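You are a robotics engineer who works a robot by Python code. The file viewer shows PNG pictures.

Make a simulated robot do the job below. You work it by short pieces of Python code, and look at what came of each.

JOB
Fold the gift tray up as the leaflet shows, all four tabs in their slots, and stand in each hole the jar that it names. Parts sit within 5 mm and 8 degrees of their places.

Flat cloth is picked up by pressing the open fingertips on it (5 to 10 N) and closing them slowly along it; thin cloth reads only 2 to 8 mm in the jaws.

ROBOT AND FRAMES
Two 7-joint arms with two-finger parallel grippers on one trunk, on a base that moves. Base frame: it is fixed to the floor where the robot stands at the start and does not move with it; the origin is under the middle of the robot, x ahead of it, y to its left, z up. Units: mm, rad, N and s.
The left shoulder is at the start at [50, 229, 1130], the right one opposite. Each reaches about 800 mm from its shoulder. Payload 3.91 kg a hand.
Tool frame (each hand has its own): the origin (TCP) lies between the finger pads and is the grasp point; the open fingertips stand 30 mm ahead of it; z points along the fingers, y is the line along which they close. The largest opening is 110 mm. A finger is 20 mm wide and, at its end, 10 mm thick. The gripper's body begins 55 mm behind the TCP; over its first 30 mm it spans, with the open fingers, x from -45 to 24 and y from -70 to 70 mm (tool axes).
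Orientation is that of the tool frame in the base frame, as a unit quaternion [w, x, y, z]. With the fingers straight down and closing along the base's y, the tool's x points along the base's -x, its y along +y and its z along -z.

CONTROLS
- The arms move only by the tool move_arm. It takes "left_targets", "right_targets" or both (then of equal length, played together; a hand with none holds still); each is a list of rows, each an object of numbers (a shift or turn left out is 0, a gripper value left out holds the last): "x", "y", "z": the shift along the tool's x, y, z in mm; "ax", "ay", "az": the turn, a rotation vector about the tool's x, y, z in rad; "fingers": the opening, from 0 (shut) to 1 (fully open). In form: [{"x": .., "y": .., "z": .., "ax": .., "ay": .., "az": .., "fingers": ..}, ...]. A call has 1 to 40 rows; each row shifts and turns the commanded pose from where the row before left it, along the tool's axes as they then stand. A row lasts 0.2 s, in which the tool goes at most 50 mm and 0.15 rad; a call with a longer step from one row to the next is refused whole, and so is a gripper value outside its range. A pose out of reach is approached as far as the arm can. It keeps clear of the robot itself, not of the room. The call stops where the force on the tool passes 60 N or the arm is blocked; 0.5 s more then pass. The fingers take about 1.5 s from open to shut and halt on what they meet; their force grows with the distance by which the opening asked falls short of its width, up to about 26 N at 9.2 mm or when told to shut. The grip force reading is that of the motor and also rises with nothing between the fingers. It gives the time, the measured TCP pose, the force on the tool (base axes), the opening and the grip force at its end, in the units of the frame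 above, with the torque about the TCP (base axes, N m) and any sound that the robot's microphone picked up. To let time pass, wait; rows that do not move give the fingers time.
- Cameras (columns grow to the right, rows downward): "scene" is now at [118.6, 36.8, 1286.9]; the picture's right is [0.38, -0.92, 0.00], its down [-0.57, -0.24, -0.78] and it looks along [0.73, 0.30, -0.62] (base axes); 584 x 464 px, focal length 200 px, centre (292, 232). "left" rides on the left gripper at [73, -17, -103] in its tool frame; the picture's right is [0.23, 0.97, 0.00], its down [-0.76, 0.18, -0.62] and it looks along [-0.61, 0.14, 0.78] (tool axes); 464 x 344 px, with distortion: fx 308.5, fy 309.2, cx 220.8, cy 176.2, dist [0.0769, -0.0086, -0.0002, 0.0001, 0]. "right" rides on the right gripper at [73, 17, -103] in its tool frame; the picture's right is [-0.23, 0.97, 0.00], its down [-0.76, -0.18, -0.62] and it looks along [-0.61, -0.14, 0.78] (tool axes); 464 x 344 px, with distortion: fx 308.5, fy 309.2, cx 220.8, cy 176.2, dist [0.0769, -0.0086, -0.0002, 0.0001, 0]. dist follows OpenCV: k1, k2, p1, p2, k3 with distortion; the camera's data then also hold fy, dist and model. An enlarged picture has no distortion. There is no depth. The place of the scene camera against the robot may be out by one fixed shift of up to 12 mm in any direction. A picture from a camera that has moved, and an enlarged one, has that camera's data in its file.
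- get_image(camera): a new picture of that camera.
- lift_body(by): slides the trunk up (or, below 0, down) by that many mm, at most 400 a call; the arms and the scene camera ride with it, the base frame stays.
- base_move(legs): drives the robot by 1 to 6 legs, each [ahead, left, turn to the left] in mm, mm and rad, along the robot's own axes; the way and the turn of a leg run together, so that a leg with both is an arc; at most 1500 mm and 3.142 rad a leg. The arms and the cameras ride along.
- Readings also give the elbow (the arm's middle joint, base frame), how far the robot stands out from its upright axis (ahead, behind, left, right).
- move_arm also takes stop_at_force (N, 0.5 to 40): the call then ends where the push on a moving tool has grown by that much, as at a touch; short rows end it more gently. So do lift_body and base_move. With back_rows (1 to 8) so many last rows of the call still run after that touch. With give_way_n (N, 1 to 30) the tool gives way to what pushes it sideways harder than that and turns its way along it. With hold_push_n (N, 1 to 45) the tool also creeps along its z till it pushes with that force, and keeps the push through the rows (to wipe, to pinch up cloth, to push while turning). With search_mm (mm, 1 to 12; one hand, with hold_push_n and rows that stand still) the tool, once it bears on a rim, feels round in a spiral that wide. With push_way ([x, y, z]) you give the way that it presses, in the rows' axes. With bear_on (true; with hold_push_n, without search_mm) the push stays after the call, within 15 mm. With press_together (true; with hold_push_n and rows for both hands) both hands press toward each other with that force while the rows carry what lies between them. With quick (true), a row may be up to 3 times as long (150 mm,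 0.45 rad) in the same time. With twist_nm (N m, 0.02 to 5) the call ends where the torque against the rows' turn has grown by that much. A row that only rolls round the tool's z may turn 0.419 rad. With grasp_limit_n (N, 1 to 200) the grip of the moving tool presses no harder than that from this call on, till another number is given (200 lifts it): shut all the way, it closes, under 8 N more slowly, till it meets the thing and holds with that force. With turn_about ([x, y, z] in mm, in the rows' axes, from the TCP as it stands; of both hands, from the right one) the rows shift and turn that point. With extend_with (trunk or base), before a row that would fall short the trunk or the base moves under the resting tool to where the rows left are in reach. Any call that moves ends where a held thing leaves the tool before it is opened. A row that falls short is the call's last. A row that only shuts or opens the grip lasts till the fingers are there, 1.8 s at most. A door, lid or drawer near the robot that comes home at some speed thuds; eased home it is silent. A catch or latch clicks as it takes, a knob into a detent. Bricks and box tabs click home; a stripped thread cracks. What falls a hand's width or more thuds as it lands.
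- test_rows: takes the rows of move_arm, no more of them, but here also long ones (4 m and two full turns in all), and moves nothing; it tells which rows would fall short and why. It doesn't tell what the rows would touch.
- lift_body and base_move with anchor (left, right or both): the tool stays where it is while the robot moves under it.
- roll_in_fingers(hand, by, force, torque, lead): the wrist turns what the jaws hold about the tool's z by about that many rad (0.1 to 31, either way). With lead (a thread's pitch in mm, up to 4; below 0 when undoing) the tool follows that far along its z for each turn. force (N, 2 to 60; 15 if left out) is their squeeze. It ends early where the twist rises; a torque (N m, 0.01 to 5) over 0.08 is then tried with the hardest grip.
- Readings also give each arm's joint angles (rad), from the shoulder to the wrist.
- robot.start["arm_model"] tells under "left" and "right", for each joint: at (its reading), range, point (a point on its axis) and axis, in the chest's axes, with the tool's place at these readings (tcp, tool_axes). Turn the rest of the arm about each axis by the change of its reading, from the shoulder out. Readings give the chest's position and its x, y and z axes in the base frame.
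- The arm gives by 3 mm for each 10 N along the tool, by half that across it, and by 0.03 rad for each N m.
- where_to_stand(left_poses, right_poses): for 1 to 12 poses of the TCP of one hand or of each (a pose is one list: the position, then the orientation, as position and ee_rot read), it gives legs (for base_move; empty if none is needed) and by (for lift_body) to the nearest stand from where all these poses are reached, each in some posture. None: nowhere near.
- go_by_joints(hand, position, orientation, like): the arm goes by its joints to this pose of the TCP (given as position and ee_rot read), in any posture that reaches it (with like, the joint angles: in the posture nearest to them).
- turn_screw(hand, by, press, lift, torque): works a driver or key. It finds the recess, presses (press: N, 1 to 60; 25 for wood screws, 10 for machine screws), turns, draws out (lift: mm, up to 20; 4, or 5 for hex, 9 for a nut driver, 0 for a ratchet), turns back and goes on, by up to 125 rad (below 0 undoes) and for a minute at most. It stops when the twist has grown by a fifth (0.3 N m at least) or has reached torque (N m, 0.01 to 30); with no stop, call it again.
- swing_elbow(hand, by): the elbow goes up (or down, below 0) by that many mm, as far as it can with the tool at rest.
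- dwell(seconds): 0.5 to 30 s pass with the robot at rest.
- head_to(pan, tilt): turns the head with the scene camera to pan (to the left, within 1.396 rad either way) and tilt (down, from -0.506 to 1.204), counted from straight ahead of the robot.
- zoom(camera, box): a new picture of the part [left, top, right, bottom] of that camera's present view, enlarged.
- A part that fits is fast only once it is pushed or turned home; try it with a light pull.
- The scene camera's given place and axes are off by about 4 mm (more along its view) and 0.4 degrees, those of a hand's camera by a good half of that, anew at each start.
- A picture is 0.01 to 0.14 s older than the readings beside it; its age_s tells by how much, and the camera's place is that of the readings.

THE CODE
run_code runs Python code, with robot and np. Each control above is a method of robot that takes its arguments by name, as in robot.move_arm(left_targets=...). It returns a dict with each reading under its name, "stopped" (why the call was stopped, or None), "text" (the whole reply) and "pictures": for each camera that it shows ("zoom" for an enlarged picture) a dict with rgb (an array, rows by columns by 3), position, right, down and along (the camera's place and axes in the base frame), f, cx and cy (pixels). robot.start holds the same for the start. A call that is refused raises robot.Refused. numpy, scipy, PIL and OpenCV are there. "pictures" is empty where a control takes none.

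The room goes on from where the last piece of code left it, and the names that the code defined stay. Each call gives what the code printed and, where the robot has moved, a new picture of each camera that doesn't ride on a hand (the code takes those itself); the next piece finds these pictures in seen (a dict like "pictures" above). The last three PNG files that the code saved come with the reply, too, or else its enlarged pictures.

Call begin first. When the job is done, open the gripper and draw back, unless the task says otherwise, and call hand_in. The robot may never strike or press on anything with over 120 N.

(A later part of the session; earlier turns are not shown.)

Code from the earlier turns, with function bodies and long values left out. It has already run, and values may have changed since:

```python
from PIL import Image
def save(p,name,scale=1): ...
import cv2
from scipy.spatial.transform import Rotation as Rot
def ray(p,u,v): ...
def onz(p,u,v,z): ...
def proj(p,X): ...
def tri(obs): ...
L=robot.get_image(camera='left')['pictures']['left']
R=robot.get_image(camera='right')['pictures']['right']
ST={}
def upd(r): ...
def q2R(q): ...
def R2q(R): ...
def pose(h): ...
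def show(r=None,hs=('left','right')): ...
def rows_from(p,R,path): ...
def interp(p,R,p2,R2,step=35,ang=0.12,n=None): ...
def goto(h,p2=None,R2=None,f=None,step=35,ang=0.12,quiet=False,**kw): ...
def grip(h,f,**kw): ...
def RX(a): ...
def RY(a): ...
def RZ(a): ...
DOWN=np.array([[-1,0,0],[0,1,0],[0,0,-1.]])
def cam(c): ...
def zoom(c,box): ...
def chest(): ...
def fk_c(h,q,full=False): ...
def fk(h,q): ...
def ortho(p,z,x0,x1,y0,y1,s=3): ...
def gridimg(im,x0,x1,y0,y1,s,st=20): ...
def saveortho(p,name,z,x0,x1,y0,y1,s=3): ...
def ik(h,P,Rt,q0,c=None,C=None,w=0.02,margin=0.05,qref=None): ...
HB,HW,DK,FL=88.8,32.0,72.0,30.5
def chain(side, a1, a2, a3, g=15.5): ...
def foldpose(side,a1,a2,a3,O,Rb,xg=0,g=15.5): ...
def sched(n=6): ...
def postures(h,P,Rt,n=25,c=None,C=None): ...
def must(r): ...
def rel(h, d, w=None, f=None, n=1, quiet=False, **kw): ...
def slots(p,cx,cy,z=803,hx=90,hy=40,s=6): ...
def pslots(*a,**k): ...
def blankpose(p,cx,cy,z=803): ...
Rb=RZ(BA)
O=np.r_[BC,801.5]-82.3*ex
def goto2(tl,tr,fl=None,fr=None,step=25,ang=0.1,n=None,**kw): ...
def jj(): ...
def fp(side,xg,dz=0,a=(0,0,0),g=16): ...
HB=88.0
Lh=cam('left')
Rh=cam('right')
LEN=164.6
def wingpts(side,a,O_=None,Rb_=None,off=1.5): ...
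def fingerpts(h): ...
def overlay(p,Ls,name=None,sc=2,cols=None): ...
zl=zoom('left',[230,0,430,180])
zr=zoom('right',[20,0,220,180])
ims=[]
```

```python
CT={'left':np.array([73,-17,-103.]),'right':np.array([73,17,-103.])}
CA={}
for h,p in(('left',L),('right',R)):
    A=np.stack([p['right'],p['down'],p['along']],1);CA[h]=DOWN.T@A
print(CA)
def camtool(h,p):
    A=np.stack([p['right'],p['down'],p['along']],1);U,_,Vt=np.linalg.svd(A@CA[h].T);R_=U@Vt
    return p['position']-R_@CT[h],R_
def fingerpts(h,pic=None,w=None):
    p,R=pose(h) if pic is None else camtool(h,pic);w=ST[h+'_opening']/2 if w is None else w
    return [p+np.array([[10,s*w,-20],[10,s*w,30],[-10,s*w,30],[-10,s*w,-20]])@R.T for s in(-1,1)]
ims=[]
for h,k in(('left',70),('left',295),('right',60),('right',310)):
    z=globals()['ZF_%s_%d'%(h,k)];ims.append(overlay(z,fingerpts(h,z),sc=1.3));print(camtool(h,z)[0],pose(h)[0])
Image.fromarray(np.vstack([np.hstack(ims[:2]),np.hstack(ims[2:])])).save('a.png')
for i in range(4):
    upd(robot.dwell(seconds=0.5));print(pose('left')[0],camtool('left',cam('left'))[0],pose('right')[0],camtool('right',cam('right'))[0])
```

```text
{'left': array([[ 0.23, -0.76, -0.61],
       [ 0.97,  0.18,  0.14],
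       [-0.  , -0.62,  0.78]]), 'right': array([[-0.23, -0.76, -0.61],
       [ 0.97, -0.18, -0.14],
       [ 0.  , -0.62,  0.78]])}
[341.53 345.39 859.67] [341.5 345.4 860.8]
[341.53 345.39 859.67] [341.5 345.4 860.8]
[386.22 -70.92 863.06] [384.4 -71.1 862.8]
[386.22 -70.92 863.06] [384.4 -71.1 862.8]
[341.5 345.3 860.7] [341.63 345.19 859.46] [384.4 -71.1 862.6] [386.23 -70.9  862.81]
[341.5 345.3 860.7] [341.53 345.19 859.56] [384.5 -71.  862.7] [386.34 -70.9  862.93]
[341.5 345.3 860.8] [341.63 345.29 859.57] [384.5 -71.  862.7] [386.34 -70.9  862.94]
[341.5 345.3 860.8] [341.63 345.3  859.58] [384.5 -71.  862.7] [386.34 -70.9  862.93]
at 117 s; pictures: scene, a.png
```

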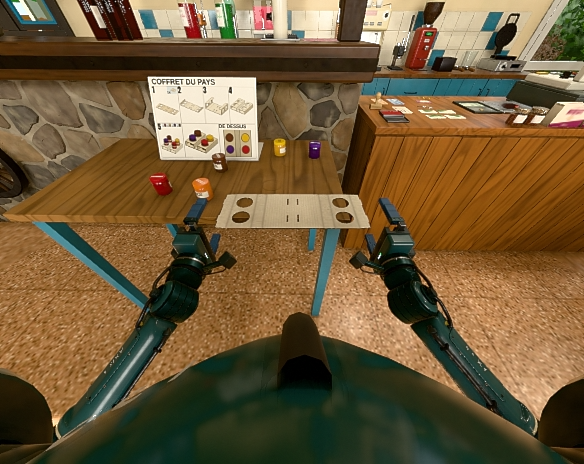

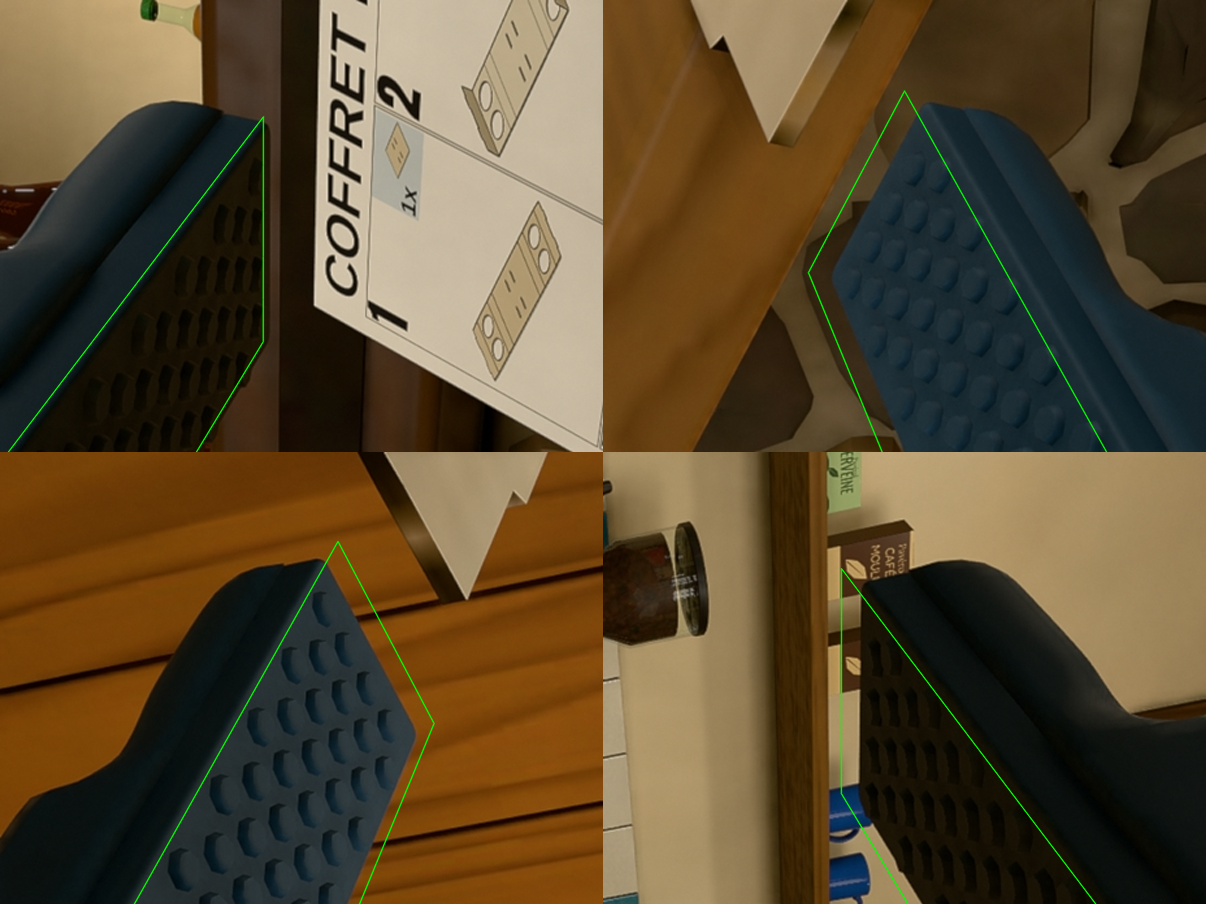

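```python
def cpose(h): return camtool(h,cam(h))
def loc(P): return Rb.T@(np.array(P)-O)
def rerr(Ra,Rb_): return np.degrees(Rb.T@Rot.from_matrix(Ra@Rb_.T).as_rotvec())
CMD={h:cpose(h) for h in('left','right')}
def cmove(paths,f=None,quiet=False,**kw):
    # paths: {hand:[(P,R),...]} from the tracked commanded pose
    a={}
    for h,pa in paths.items():
        rows=rows_from(*CMD[h],pa)
        if f and h in f: rows[0]['fingers']=float(f[h])
        a[h+'_targets']=rows
    r=upd(robot.move_arm(**a,**kw))
    for h,pa in paths.items(): CMD[h]=(np.array(pa[-1][0],float),pa[-1][1])
    if r['stopped'] or 'out of reach' in r['text']:
        print('STOPPED',r['stopped'],[l for l in r['text'].split('\n') if 'reach' in l])
        for h in paths: CMD[h]=cpose(h)
    for l in r['text'].split('\n'):
        if any(w in l.lower() for w in('sound','heard','click','thud','crack')): print('  >>',l)
    if not quiet:
        for h in paths: rep(h)
    return r
def rep(h):
    P,R_=cpose(h)
    print(h,'cam',loc(P),'read',loc(pose(h)[0]),'cmd',loc(CMD[h][0]),'rot err',rerr(R_,CMD[h][1]),'F',Rb.T@np.array(ST[h+'_force']),'M',Rb.T@np.array(ST[h+'_moment']),'op',ST[h+'_opening'],ST[h+'_gripper_force'])
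def cto(t,n=None,step=20,ang=0.1,**kw):
    if n is None:n=max(len(interp(*CMD[h],*t[h],step,ang)) for h in t)
    return cmove({h:interp(*CMD[h],*t[h],n=n) for h in t},**kw)
cto({'left':fp(1,-55,25),'right':fp(-1,-55,25)},f={'left':0.3,'right':0.3})
cto({'left':fp(1,-40,0),'right':fp(-1,-40,0)},n=5)
zl=zoom('left',[130,0,330,180]);zr=zoom('right',[120,0,320,180])
overlay(zl,wingpts(1,(0,0,0))+fingerpts('left',zl),'a.png');overlay(zr,wingpts(-1,(0,0,0))+fingerpts('right',zr),'b.png');jj()
```

```text
left cam [-54.97 210.53  26.  ] read [-55.59 208.51  25.  ] cmd [-55. 208.  25.] rot err [-0.11  0.31 -0.05] F [0.21 0.98 0.9 ] M [ 0.    0.01 -0.01] op 85.4 0.1
right cam [ -56.73 -207.45   24.68] read [ -57.17 -206.95   25.5 ] cmd [ -55. -208.   25.] rot err [-0.2  -0.01 -0.28] F [-1.56  0.47 -1.2 ] M [ 0.01 -0.03  0.  ] op 32.3 0.0
left cam [-40.5  208.79   2.34] read [-41.2  206.65   0.9 ] cmd [-40. 208.   0.] rot err [-0.07  0.32 -0.03] F [-0.11 -0.09 -0.4 ] M [ 0.03 -0.01 -0.03] op 35.0 0.1
right cam [ -41.45 -208.22   -1.27] read [ -41.03 -208.4    -0.2 ] cmd [ -40. -208.    0.] rot err [-0.28  0.07 -0.38] F [ 0.08 -0.21  0.  ] M [-0.01  0.02  0.  ] op 32.7 0.0
left [-0.209, 0.278, -0.255, 2.065, -0.838, -0.417, 2.587] elbow [-511.33  308.72  -41.9 ]
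right [-0.211, 0.264, -0.251, 2.054, -0.866, -0.403, 2.594] elbow [-513.18 -306.48  -43.4 ]
at 121 s; pictures: scene, a.png, b.png
```

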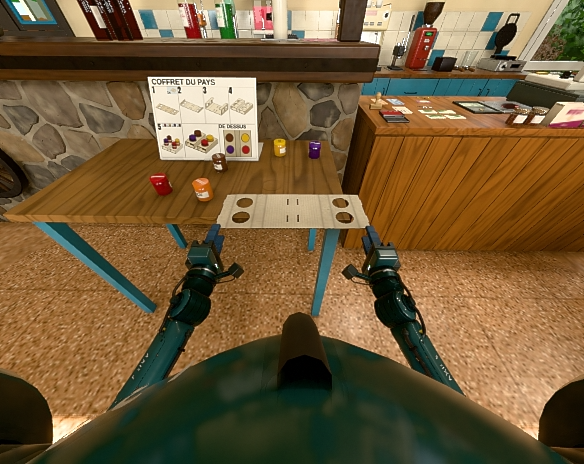

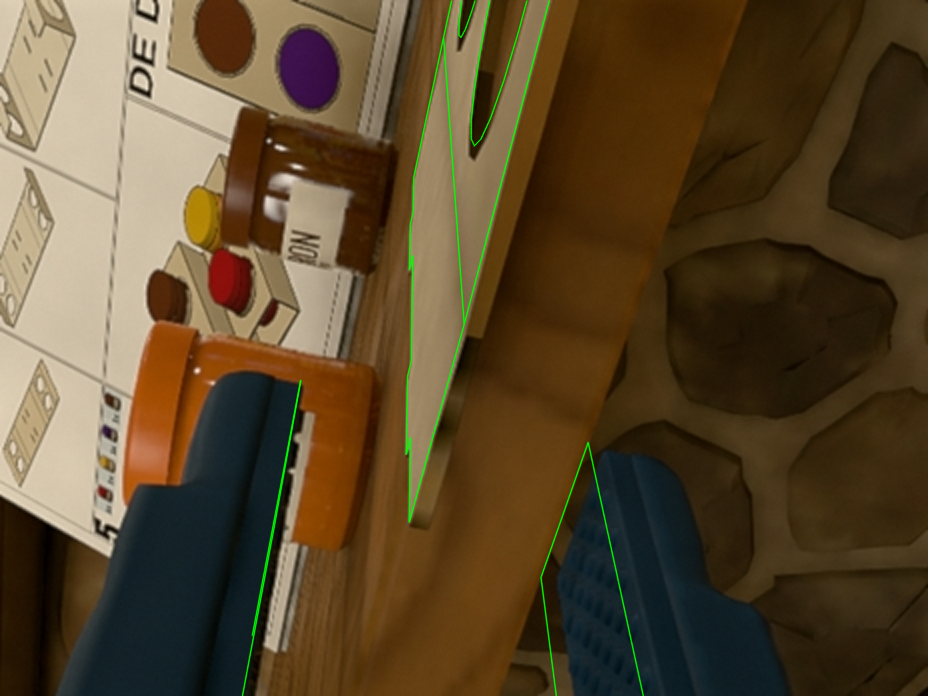

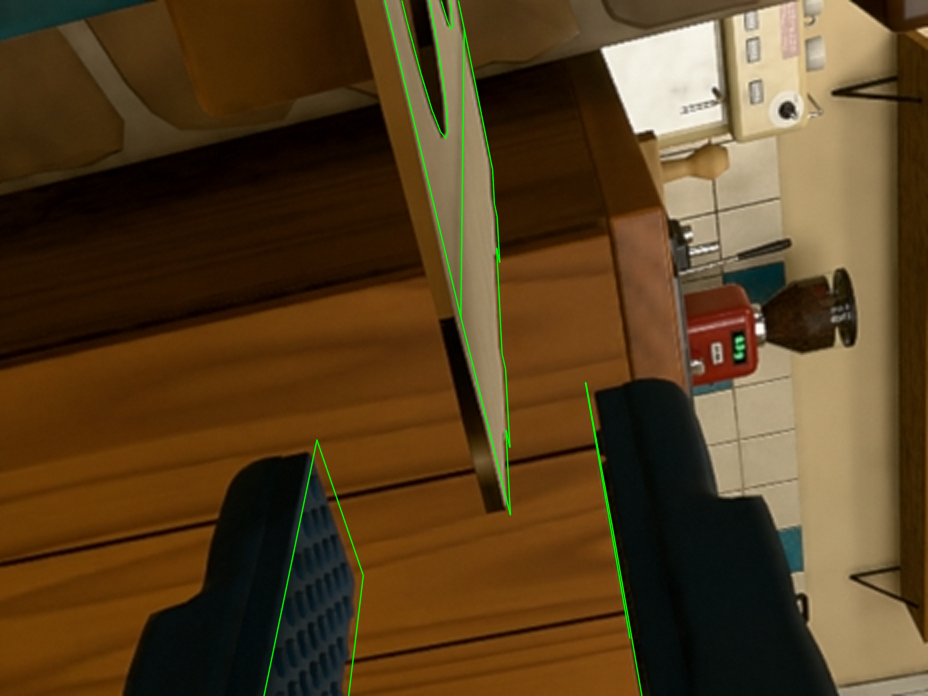

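```python
r=cto({'left':fp(1,-2,-0.5),'right':fp(-1,-2,0.3)},n=8,f={'left':0.15,'right':0.15},stop_at_force=4)
zl=zoom('left',[130,20,330,200]);zr=zoom('right',[120,20,320,200])
overlay(zl,wingpts(1,(0,0,0))+fingerpts('left',zl),'a.png');overlay(zr,wingpts(-1,(0,0,0))+fingerpts('right',zr),'b.png');jj()
Z=zoom('scene',[195,180,395,290]); save(Z,'c.png',1.7)
```

```text
left cam [ -2.11 207.45   0.63] read [ -3.42 207.27  -0.2 ] cmd [ -2.  208.   -0.5] rot err [-0.13  0.17 -0.08] F [ 0.52 -0.76  0.1 ] M [-0.04  0.    0.02] op 16.4 0.0
right cam [  -2.34 -206.84    0.09] read [  -2.32 -208.58   -1.4 ] cmd [  -2.  -208.     0.3] rot err [-0.28 -0.02 -0.28] F [-0.65  0.47  0.5 ] M [-0.05  0.03  0.  ] op 16.7 0.0
left [-0.082, 0.271, -0.271, 1.953, -0.782, -0.419, 2.56] elbow [-475.47  307.34  -45.9 ]
right [-0.077, 0.269, -0.278, 1.944, -0.813, -0.419, 2.581] elbow [-470.84 -309.27  -46.2 ]
at 123 s; pictures: scene, a.png, b.png, c.png
```

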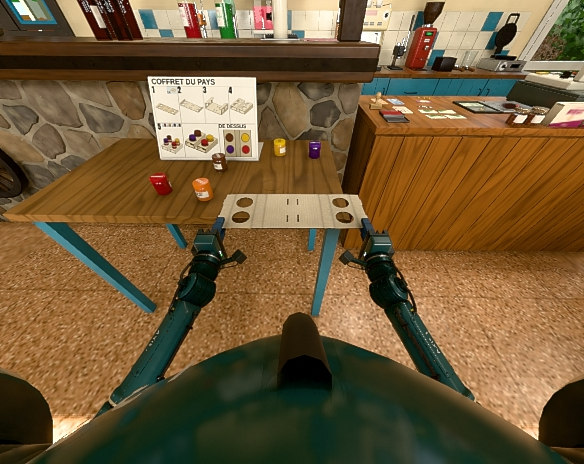

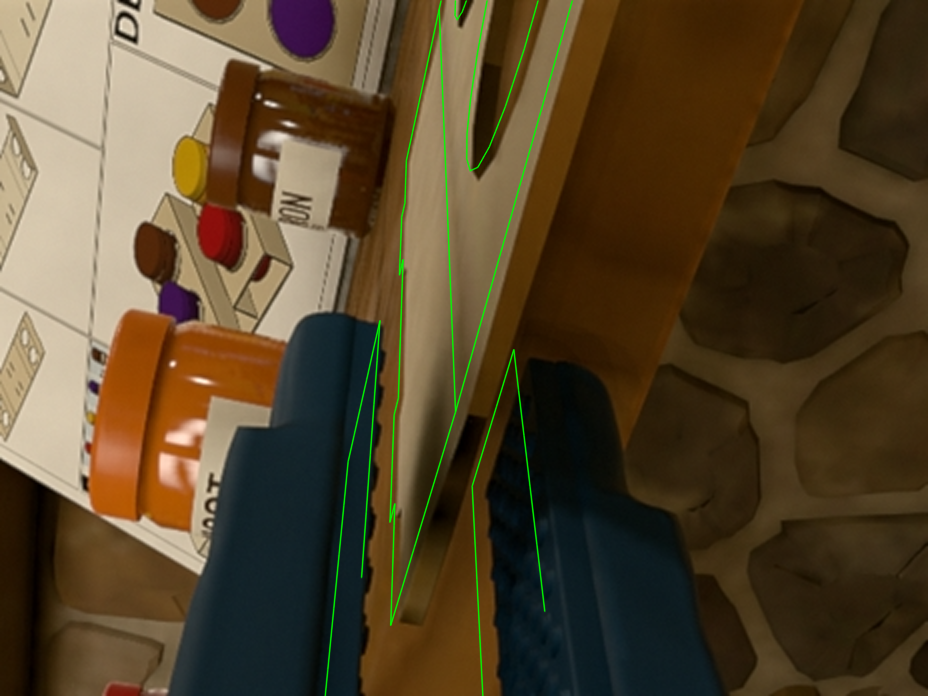

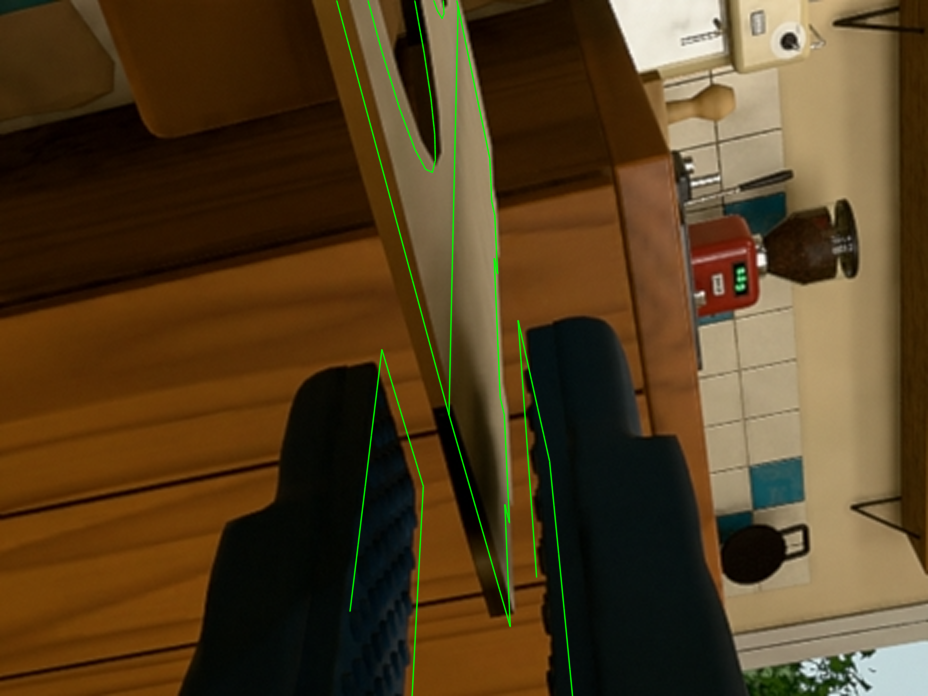

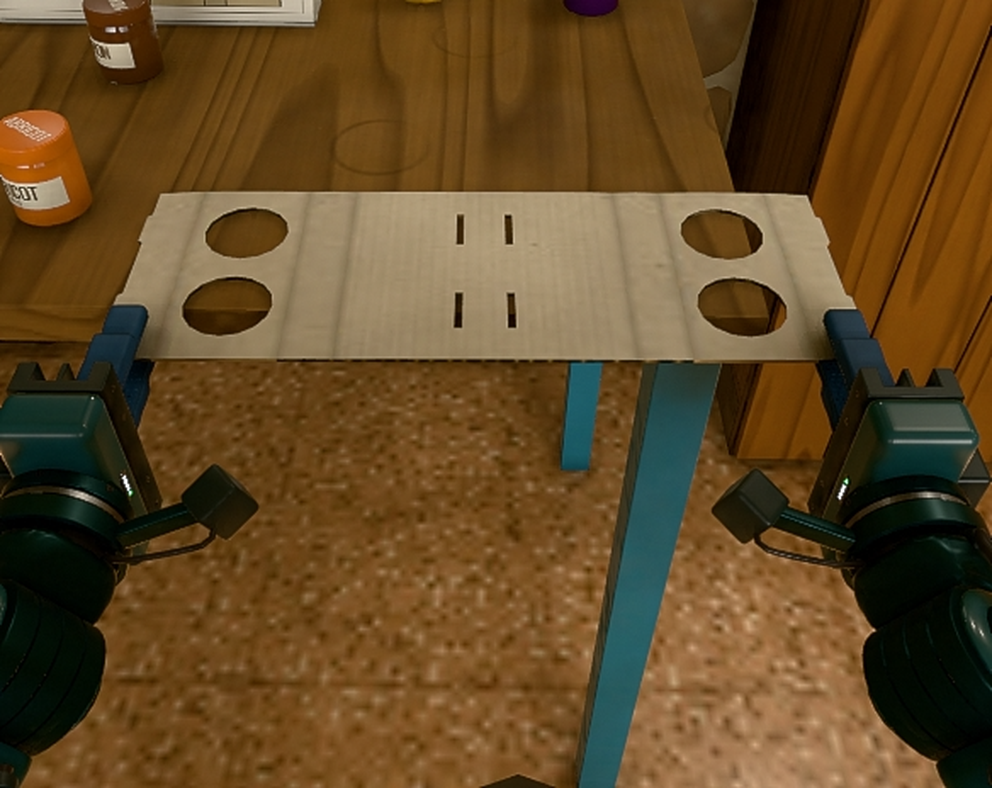

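```python
r=upd(robot.move_arm(left_targets=[{'fingers':0.0}],right_targets=[{'fingers':0.0}],grasp_limit_n=18))
print(r['stopped']);upd(robot.dwell(seconds=0.6));rep('left');rep('right')
zl=zoom('left',[130,20,330,200]);zr=zoom('right',[120,20,320,200])
overlay(zl,wingpts(1,(0,0,0))+fingerpts('left',zl),'a.png');overlay(zr,wingpts(-1,(0,0,0))+fingerpts('right',zr),'b.png');
```

```text
None
left cam [ -3.4  208.1   -0.79] read [ -4.21 206.45   0.7 ] cmd [ -2.  208.   -0.5] rot err [-0.04  0.02 -0.22] F [ 0.86 -0.4   0.7 ] M [ 0.   -0.06  0.04] op 2.3 16.4
right cam [  -4.44 -207.92   -1.12] read [  -4.04 -207.69   -0.8 ] cmd [  -2.  -208.     0.3] rot err [-0.16 -0.04 -0.35] F [-0.24  0.53  0.2 ] M [-0.01 -0.04 -0.01] op 2.2 16.0
at 125 s; pictures: scene, a.png, b.png
```

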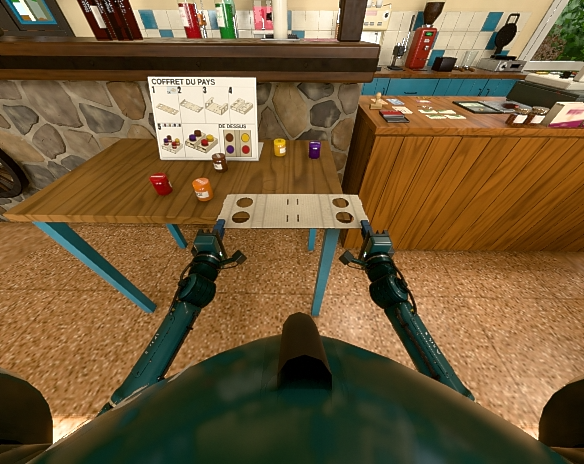

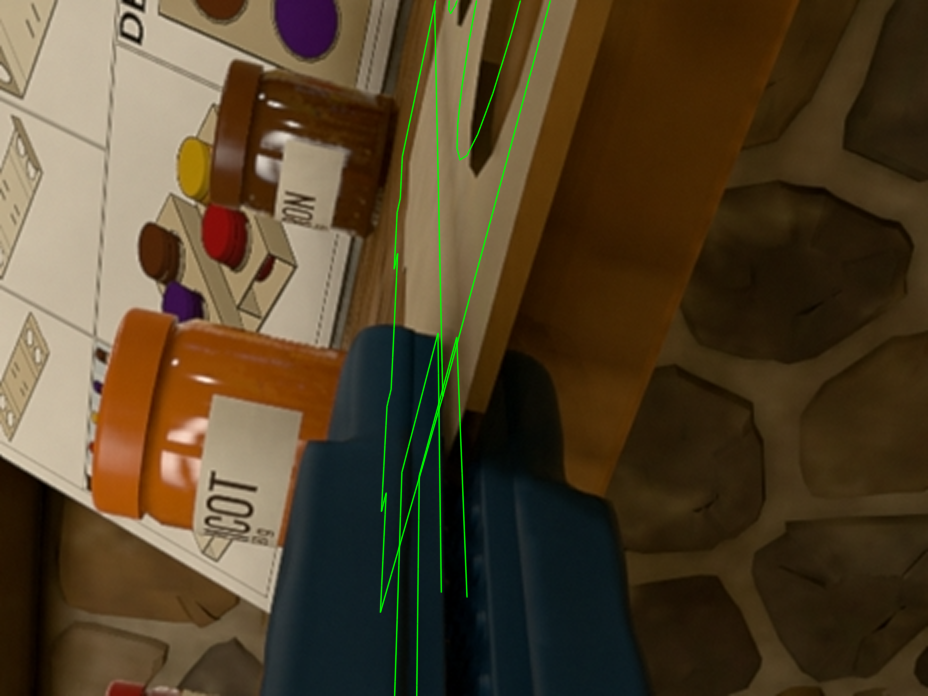

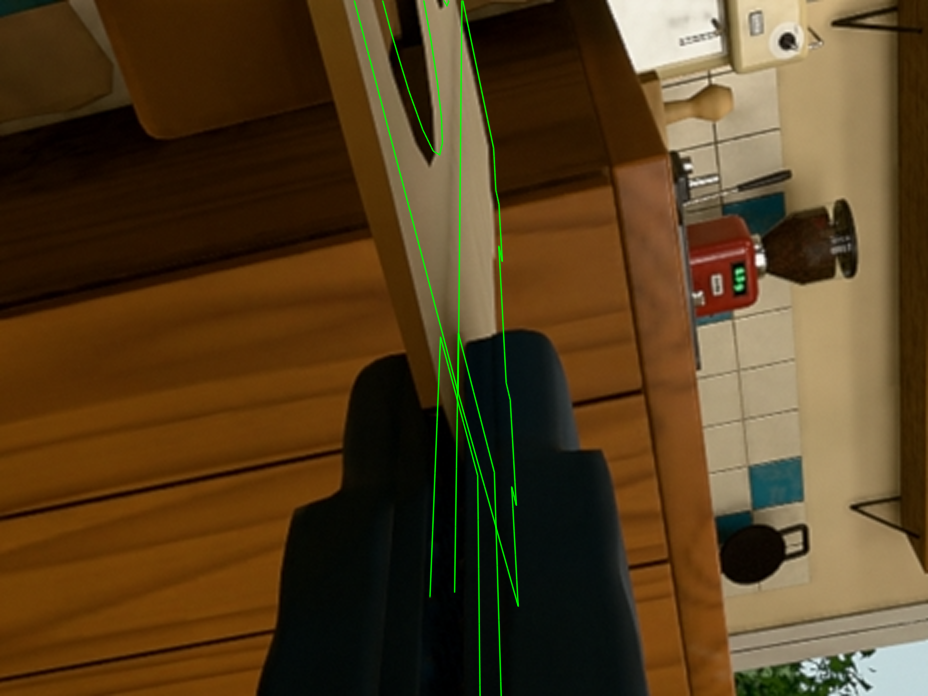

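```python
SIDE={'left':1,'right':-1}
ANG={'left':np.zeros(3),'right':np.zeros(3)}
OFF={'left':np.array([0,0,-0.5]),'right':np.array([0,0,0.3])}
XG={'left':-2.,'right':-2.};G={'left':16.,'right':16.}
def fold(t,off=None,n=None,dstep=4,still=2,**kw):
    t={h:np.radians(np.array(a,float)) for h,a in t.items()}
    if n is None:n=int(max(1,max(np.ceil(np.degrees(np.abs(t[h]-ANG[h]).sum())/dstep) for h in t)))
    paths={}
    for h in t:
        o2=OFF[h] if not off or h not in off else np.array(off[h],float);pa=[]
        for s in np.arange(1,n+1)/n:
            P,R_=foldpose(SIDE[h],*(ANG[h]+(t[h]-ANG[h])*s),O,Rb,xg=XG[h],g=G[h]);pa.append((P+Rb@(OFF[h]+(o2-OFF[h])*s),R_))
        paths[h]=pa+[pa[-1]]*still;ANG[h]=t[h];OFF[h]=o2
    return cmove(paths,**kw)
def look(name='c.png',box=[195,165,395,285]):
    global Z
    Z=zoom('scene',box); save(Z,name,1.7)
r=fold({'left':(0,0,15),'right':(0,0,15)},stop_at_force=12,still=3)
if not r['stopped']: r=fold({'left':(0,0,30),'right':(0,0,30)},stop_at_force=12,still=3)
look()
```

```text
left cam [ -4.56 207.81   4.36] read [ -4.11 206.44   4.9 ] cmd [ -2.   207.45   3.64] rot err [-0.44 -0.14 -0.  ] F [ 0.02 -0.71  1.2 ] M [-0.13 -0.05  0.06] op 2.3 15.8
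right cam [  -4.02 -206.68    2.85] read [  -4.6  -206.42    3.4 ] cmd [  -2.   -207.45    4.44] rot err [ 0.28 -0.47 -0.33] F [-0.23  2.54  2.1 ] M [ 0.14 -0.14  0.  ] op 2.2 16.0
left cam [ -3.15 206.46   9.48] read [ -4.84 204.31   9.5 ] cmd [ -2.   205.86   7.5 ] rot err [-0.49  0.05  0.07] F [ 0.34 -1.55  2.7 ] M [-0.22 -0.02  0.01] op 2.7 16.2
right cam [  -3.84 -205.5     7.21] read [  -4.01 -205.58    6.4 ] cmd [  -2.   -205.86    8.3 ] rot err [ 0.15 -0.34 -0.34] F [1.64 2.14 2.2 ] M [ 0.2  -0.17  0.02] op 2.3 15.7
at 128 s; pictures: scene, c.png
```

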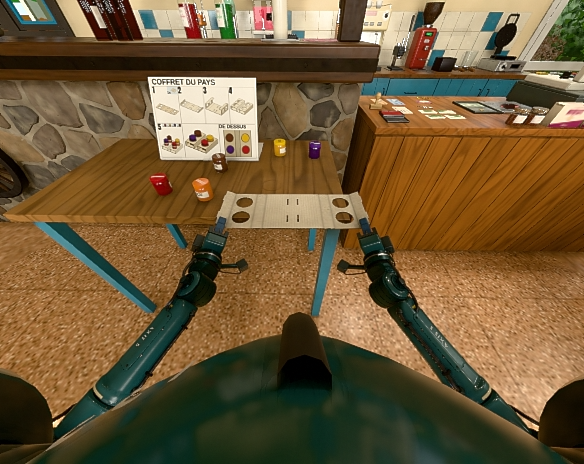

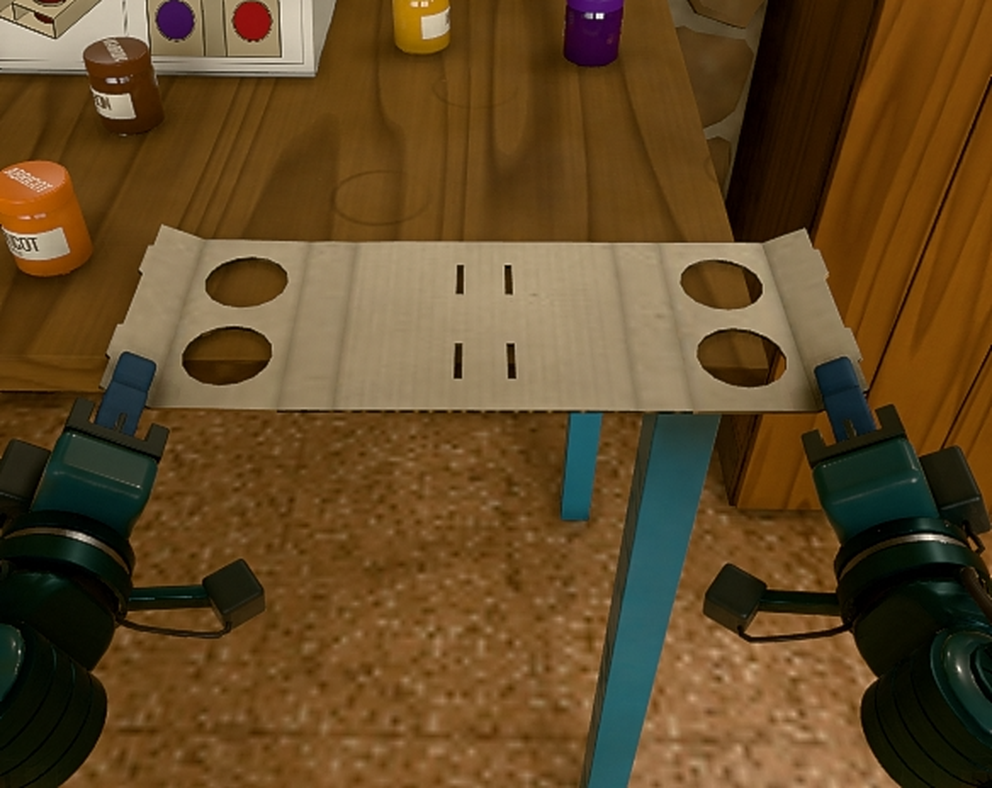

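```python
r=upd(robot.move_arm(left_targets=[{'fingers':0.0}],right_targets=[{'fingers':0.0}],grasp_limit_n=200))
def Fl(h): return Rb.T@np.array(ST[h+'_force'])
for a in(50,70,90):
    ten=(Fl('right')[1]-Fl('left')[1])/2;dy=float(np.clip((ten-0.5)*0.15,-1,1))
    r=fold({'left':(0,0,a),'right':(0,0,a)},off={'left':OFF['left']+[0,-dy,0],'right':OFF['right']+[0,dy,0]},stop_at_force=12,still=3)
    if r['stopped']:break
print(OFF);look();jj()
```

```text
left cam [ -3.28 202.03  12.87] read [ -3.54 200.54  11.1 ] cmd [ -2.   202.24  11.76] rot err [-0.29  0.18  0.03] F [-0.61  0.87  2.1 ] M [-0.2   0.05 -0.03] op 2.3 26.4
right cam [  -3.8  -201.37   11.96] read [  -3.97 -203.37   11.6 ] cmd [  -2.   -202.24   12.56] rot err [ 0.05 -0.29 -0.35] F [0.48 0.75 2.6 ] M [ 0.14 -0.25 -0.01] op 2.2 26.0
left cam [ -3.37 197.72  14.5 ] read [ -3.64 195.93  12.8 ] cmd [ -2.   197.51  14.54] rot err [-0.14  0.22  0.12] F [ 1.39 -1.06  0.7 ] M [-0.08  0.01  0.02] op 2.3 26.6
right cam [  -2.67 -197.81   14.98] read [  -3.88 -197.95   14.8 ] cmd [  -2.   -197.51   15.34] rot err [-0.23 -0.35 -0.03] F [-0.77  0.29  1.8 ] M [ 0.08 -0.26  0.07] op 2.0 26.3
left cam [ -2.41 192.66  16.73] read [ -4.1  191.75  15.7 ] cmd [ -2.   192.01  15.5 ] rot err [-0.09  0.02  0.2 ] F [ 0.24 -2.44  0.1 ] M [-0.06 -0.05 -0.02] op 2.3 25.6
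right cam [  -3.87 -191.74   15.12] read [  -5.72 -190.81   14.1 ] cmd [  -2.   -192.01   16.3 ] rot err [-0.09 -0.61 -0.04] F [0.78 2.53 2.8 ] M [ 0.09 -0.28  0.15] op 2.0 26.4
{'left': array([ 0.  ,  0.01, -0.5 ]), 'right': array([ 0.  , -0.01,  0.3 ])}
left [0.173, 0.63, -0.709, 1.988, -0.89, -0.819, 1.44] elbow [-408.42  398.63    2.6 ]
right [0.183, 0.635, -0.726, 1.977, -0.913, -0.817, 1.464] elbow [-410.79 -402.8     3.4 ]
at 134 s; pictures: scene, c.png
```

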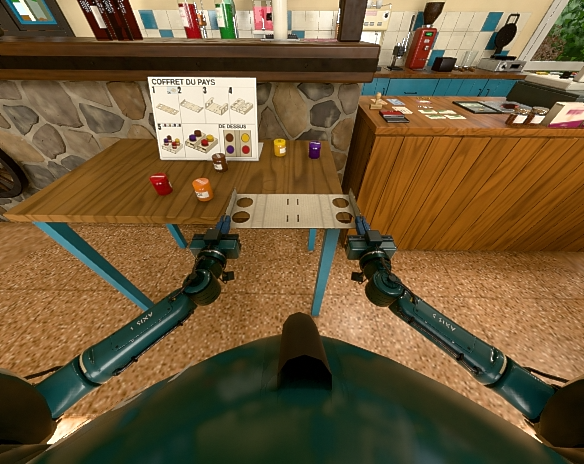

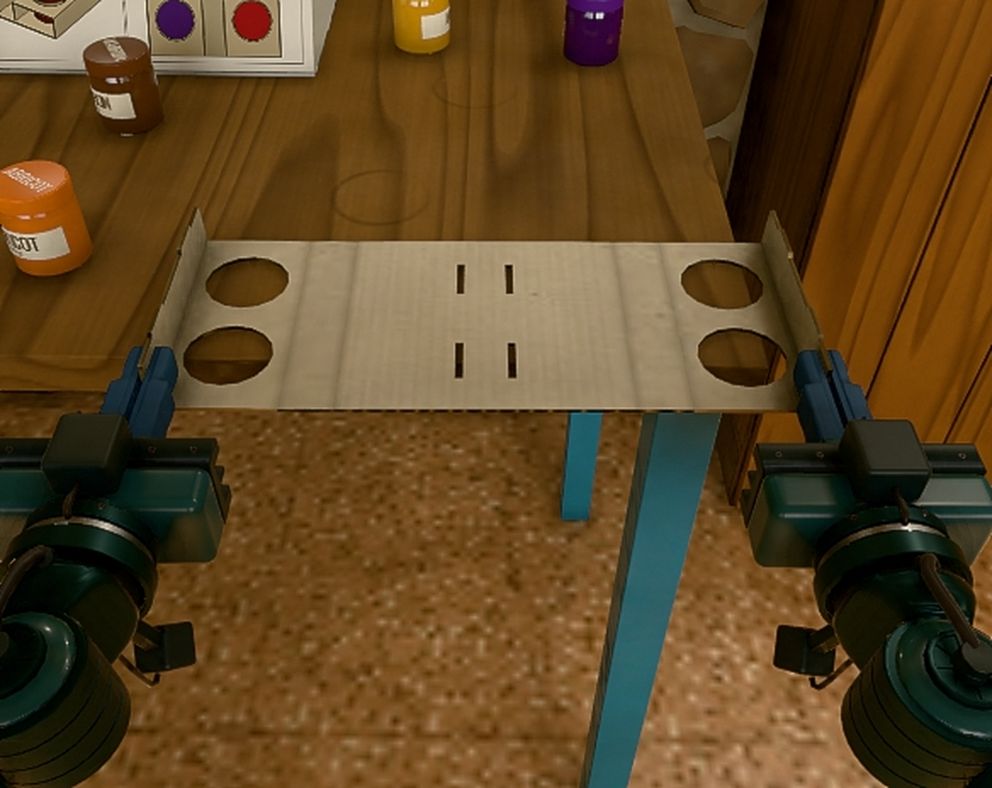

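```python
for a in(15,30,45):
    r=fold({'left':(0,a,90),'right':(0,a,90)},stop_at_force=14,still=3,dstep=3)
    if r['stopped']:break
look();jj()
```

```text
left cam [ -2.43 186.82  33.52] read [ -2.86 184.58  34.1 ] cmd [ -2.   185.42  33.59] rot err [-0.01  0.22  0.38] F [0.89 2.62 1.4 ] M [-0.03  0.01  0.06] op 2.3 25.9
right cam [  -2.89 -187.38   32.89] read [  -2.54 -186.53   33.7 ] cmd [  -2.   -185.42   34.39] rot err [-0.08 -0.27  0.1 ] F [-0.51 -2.86  0.4 ] M [-0.01 -0.22  0.17] op 2.0 26.2
left cam [ -2.31 178.54  49.45] read [ -1.92 176.63  49.5 ] cmd [ -2.   174.36  49.36] rot err [0.19 0.11 0.49] F [0.77 6.15 1.9 ] M [ 0.05  0.02 -0.04] op 2.3 26.5
right cam [  -2.33 -178.21   47.82] read [  -2.7  -177.76   49.4 ] cmd [  -2.   -174.36   50.16] rot err [-0.25 -0.28  0.08] F [-0.71 -6.56  2.2 ] M [-0.08 -0.22  0.21] op 2.0 26.3
left cam [ -2.12 166.44  64.82] read [ -2.39 164.91  65.4 ] cmd [ -2.   159.61  61.73] rot err [ 0.52 -0.53  0.28] F [-0.31 10.09  6.4 ] M [ 0.13 -0.06 -0.04] op 2.3 26.3
right cam [  -3.2  -164.35   63.66] read [  -4.31 -164.81   63.6 ] cmd [  -2.   -159.61   62.53] rot err [-0.71 -0.68 -0.18] F [-0.7  -9.18  5.2 ] M [-0.12 -0.26  0.23] op 2.0 25.6
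left [0.429, 0.698, -0.942, 2.08, -0.742, -1.054, 0.62] elbow [-355.27  416.59   34.6 ]
right [0.422, 0.693, -0.942, 2.08, -0.752, -1.049, 0.614] elbow [-359.04 -413.55   34.  ]
at 140 s; pictures: scene, c.png
```

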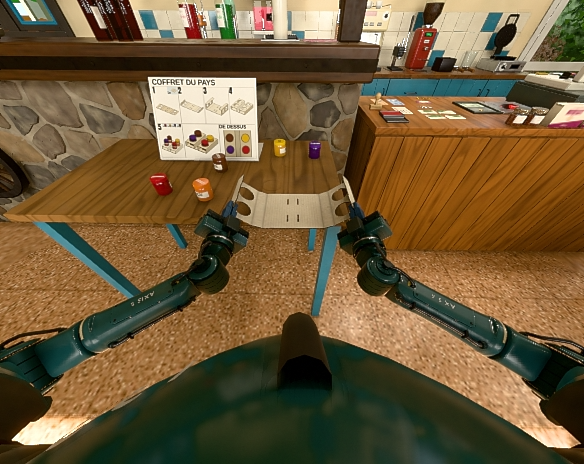

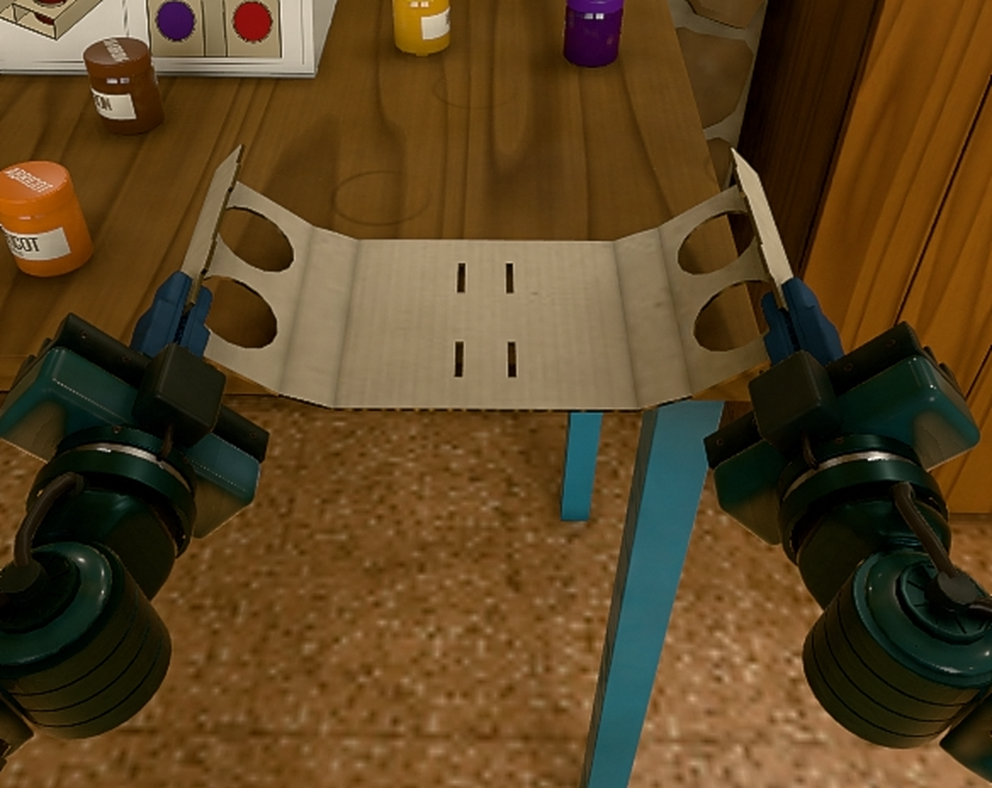

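```python
for a in(55,65,75):
    r=fold({'left':(0,a,90),'right':(0,a,90)},stop_at_force=8,still=3,dstep=3)
    if r['stopped'] or np.linalg.norm(Fl('left'))>16:break
look();jj()
```

```text
left cam [ -2.85 152.45  70.03] read [ -4.02 150.8   69.6 ] cmd [ -2.   148.2   67.66] rot err [ 0.29 -0.38  0.33] F [0.35 6.   5.3 ] M [ 0.11 -0.22  0.1 ] op 2.3 25.9
right cam [  -3.38 -152.18   69.95] read [  -3.73 -151.19   70.2 ] cmd [  -2.   -148.2    68.46] rot err [-0.38 -0.61 -0.37] F [-0.9  -6.44  4.6 ] M [-0.15 -0.23  0.  ] op 2.0 26.2
left cam [ -2.72 138.72  74.9 ] read [ -3.2  137.04  74.3 ] cmd [ -2.   135.94  71.52] rot err [ 0.14 -0.43  0.57] F [1.26 4.19 4.3 ] M [ 0.12 -0.08  0.21] op 2.3 25.5
right cam [  -3.64 -138.01   72.55] read [  -4.29 -137.85   72.5 ] cmd [  -2.   -135.94   72.32] rot err [-0.39 -0.61 -0.3 ] F [-2.27 -5.18  3.6 ] M [-0.1  -0.15  0.04] op 1.8 26.3
left cam [ -2.91 125.49  74.65] read [ -3.88 124.33  76.  ] cmd [ -2.   123.19  73.19] rot err [ 0.26 -0.46  0.6 ] F [0.29 2.68 4.9 ] M [ 0.07 -0.18  0.2 ] op 2.3 26.3
right cam [  -3.48 -125.11   73.92] read [  -3.4  -125.88   73.7 ] cmd [  -2.   -123.19   73.99] rot err [-0.25 -0.72 -0.48] F [ 0.06 -2.22  4.2 ] M [-0.05 -0.19  0.03] op 1.8 25.6
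left [0.567, 0.618, -1.094, 2.066, -0.723, -1.197, 0.087] elbow [-317.45  395.28   39.7 ]
right [0.578, 0.621, -1.11, 2.063, -0.728, -1.196, 0.099] elbow [-317.64 -398.14   40.8 ]
at 145 s; pictures: scene, c.png
```

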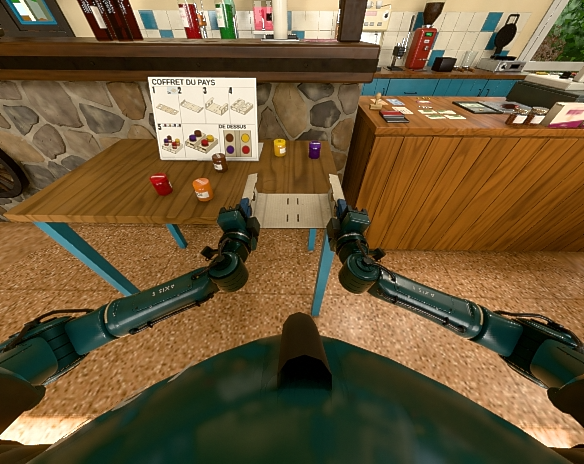

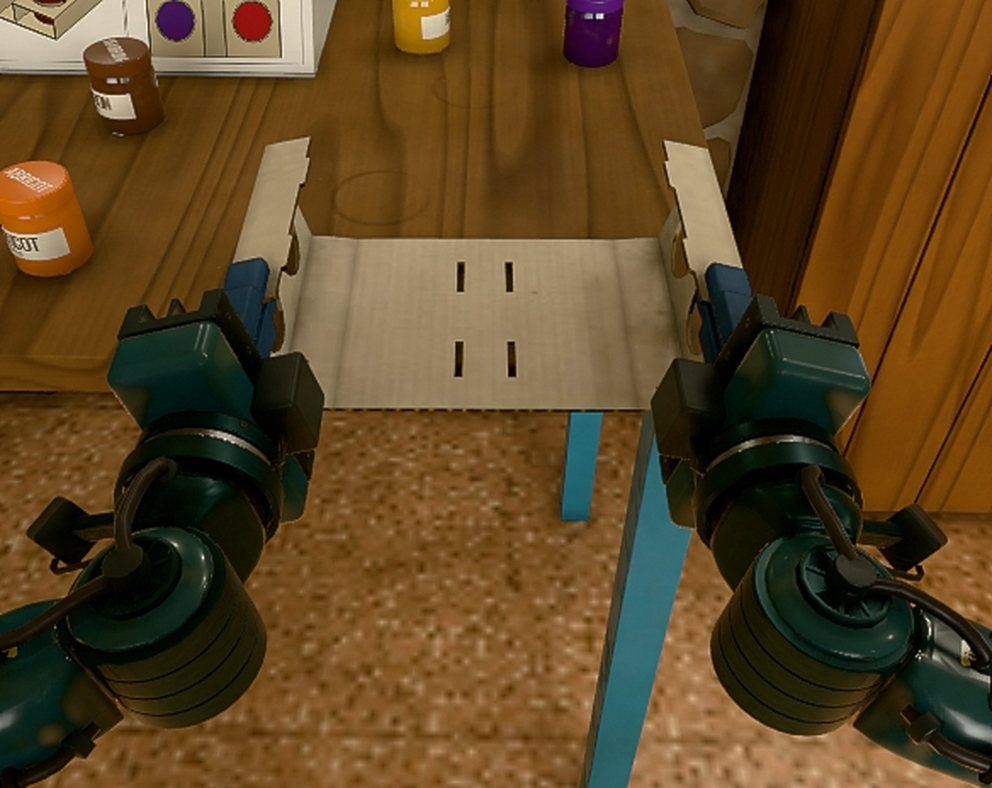

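```python
for a in(83,90):
    r=fold({'left':(0,a,90),'right':(0,a,90)},stop_at_force=8,still=3,dstep=3)
    if r['stopped'] or np.linalg.norm(Fl('left'))>16:break
look();jj()
for h,n in(('left','a.png'),('right','b.png')):
    p=cam(h);overlay(p,wingpts(SIDE[h],ANG[h])+fingerpts(h,p),n)
```

```text
left cam [ -1.79 114.9   74.41] read [ -2.19 114.9   75.  ] cmd [ -2.   112.9   72.91] rot err [ 0.17 -0.2   0.67] F [1.02 2.91 3.2 ] M [ 0.06 -0.19  0.29] op 2.3 26.1
right cam [  -3.15 -113.86   72.82] read [  -3.72 -114.98   74.1 ] cmd [  -2.   -112.9    73.71] rot err [ 0.02 -0.52 -0.41] F [-2.4  -1.75  4.4 ] M [-0.07 -0.11  0.  ] op 1.8 26.1
left cam [ -2.16 105.81  75.14] read [ -2.86 105.01  72.7 ] cmd [ -2.   104.01  71.5 ] rot err [ 0.03 -0.37  0.69] F [1.08 1.59 2.9 ] M [ 0.06 -0.18  0.26] op 2.3 25.6
right cam [  -3.17 -104.41   72.28] read [  -3.43 -105.86   71.7 ] cmd [  -2.   -104.01   72.3 ] rot err [-0.05 -0.47 -0.44] F [-1.95 -1.3   4.1 ] M [-0.04 -0.13 -0.01] op 1.8 25.7
left [0.642, 0.576, -1.185, 2.037, -0.719, -1.265, -0.147] elbow [-299.15  381.33   43.7 ]
right [0.635, 0.574, -1.183, 2.033, -0.726, -1.253, -0.147] elbow [-304.8  -383.64   39.2 ]
at 148 s; pictures: scene, c.png, a.png, b.png
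```

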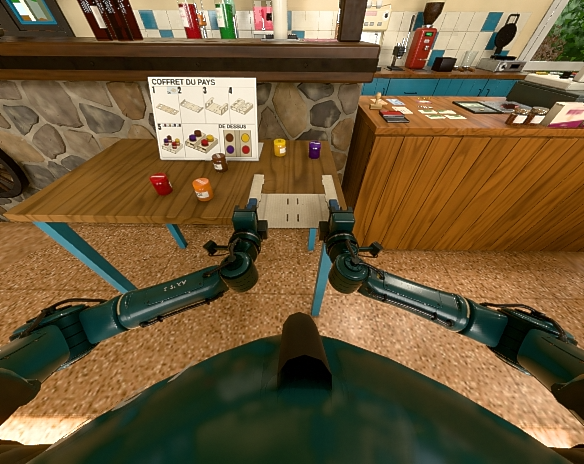

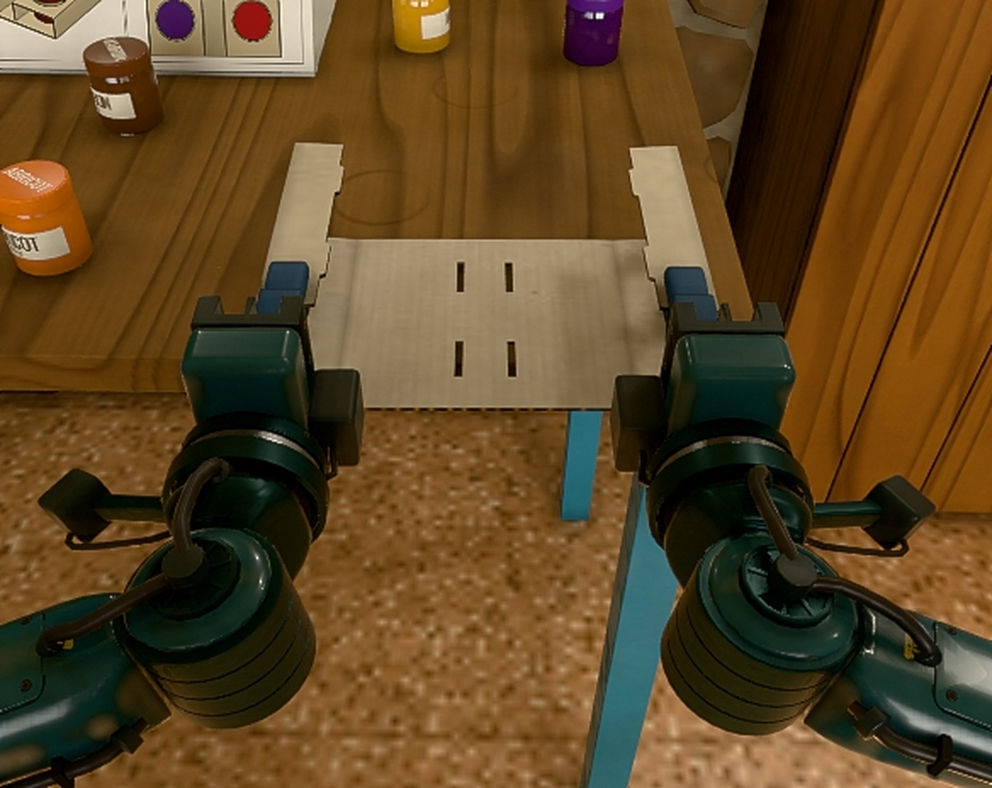

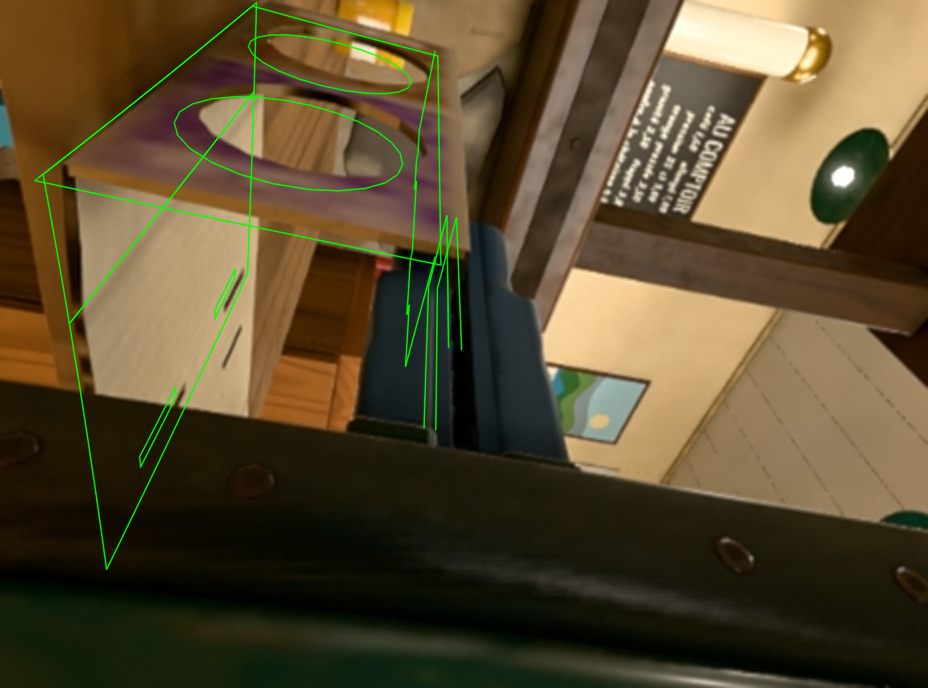

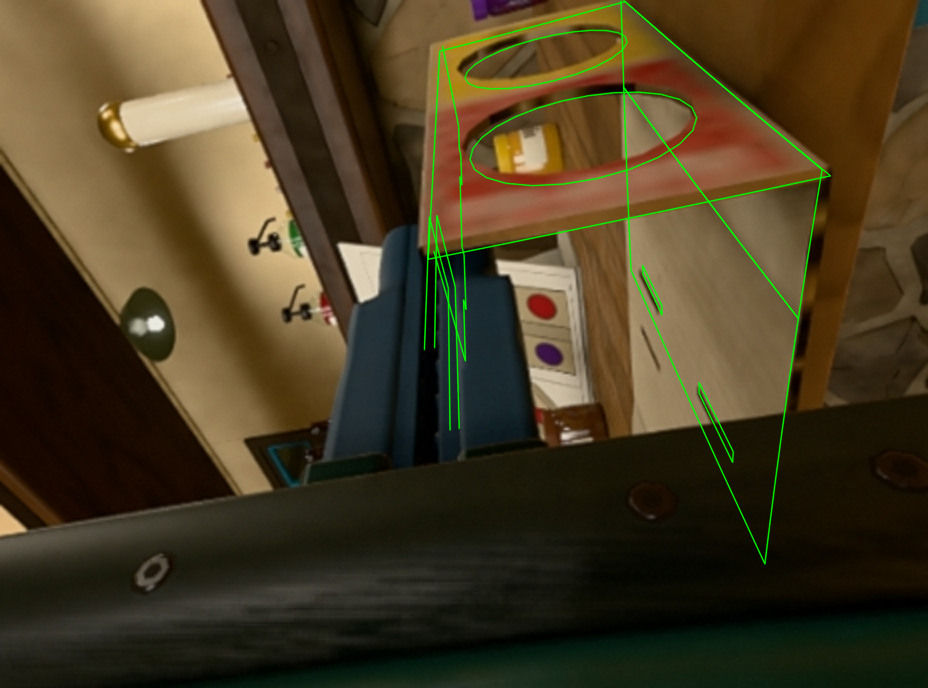

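```python
r=fold({'left':(2,78,82),'right':(2,78,82)},stop_at_force=8,still=4,dstep=3)
r=fold({'left':(3,68,75),'right':(3,68,75)},stop_at_force=8,still=4,dstep=3)
look()
```

```text
left cam [ -2.3  119.37  76.37] read [ -2.48 117.74  77.2 ] cmd [ -2.   117.28  76.47] rot err [ 0.31 -0.05  0.53] F [1.54 1.24 1.1 ] M [ 0.02 -0.06  0.33] op 2.3 26.2
right cam [  -4.21 -117.87   75.96] read [  -3.94 -116.97   76.6 ] cmd [  -2.   -117.28   77.27] rot err [-0.04 -0.32 -0.45] F [-2.03 -0.18  2.3 ] M [-0.04 -0.06  0.  ] op 1.8 25.8
left cam [ -2.42 132.87  78.56] read [ -2.19 131.49  78.4 ] cmd [ -2.   130.14  78.2 ] rot err [0.31 0.21 0.43] F [-0.39  1.95 -0.2 ] M [ 0.03 -0.12  0.07] op 2.3 25.9
right cam [  -1.72 -131.22   76.38] read [  -3.26 -131.13   76.  ] cmd [  -2.   -130.14   79.  ] rot err [-0.2   0.09 -0.27] F [-0.06 -1.5   1.6 ] M [-0.06 -0.03  0.01] op 1.8 25.8
at 152 s; pictures: scene, c.png
```

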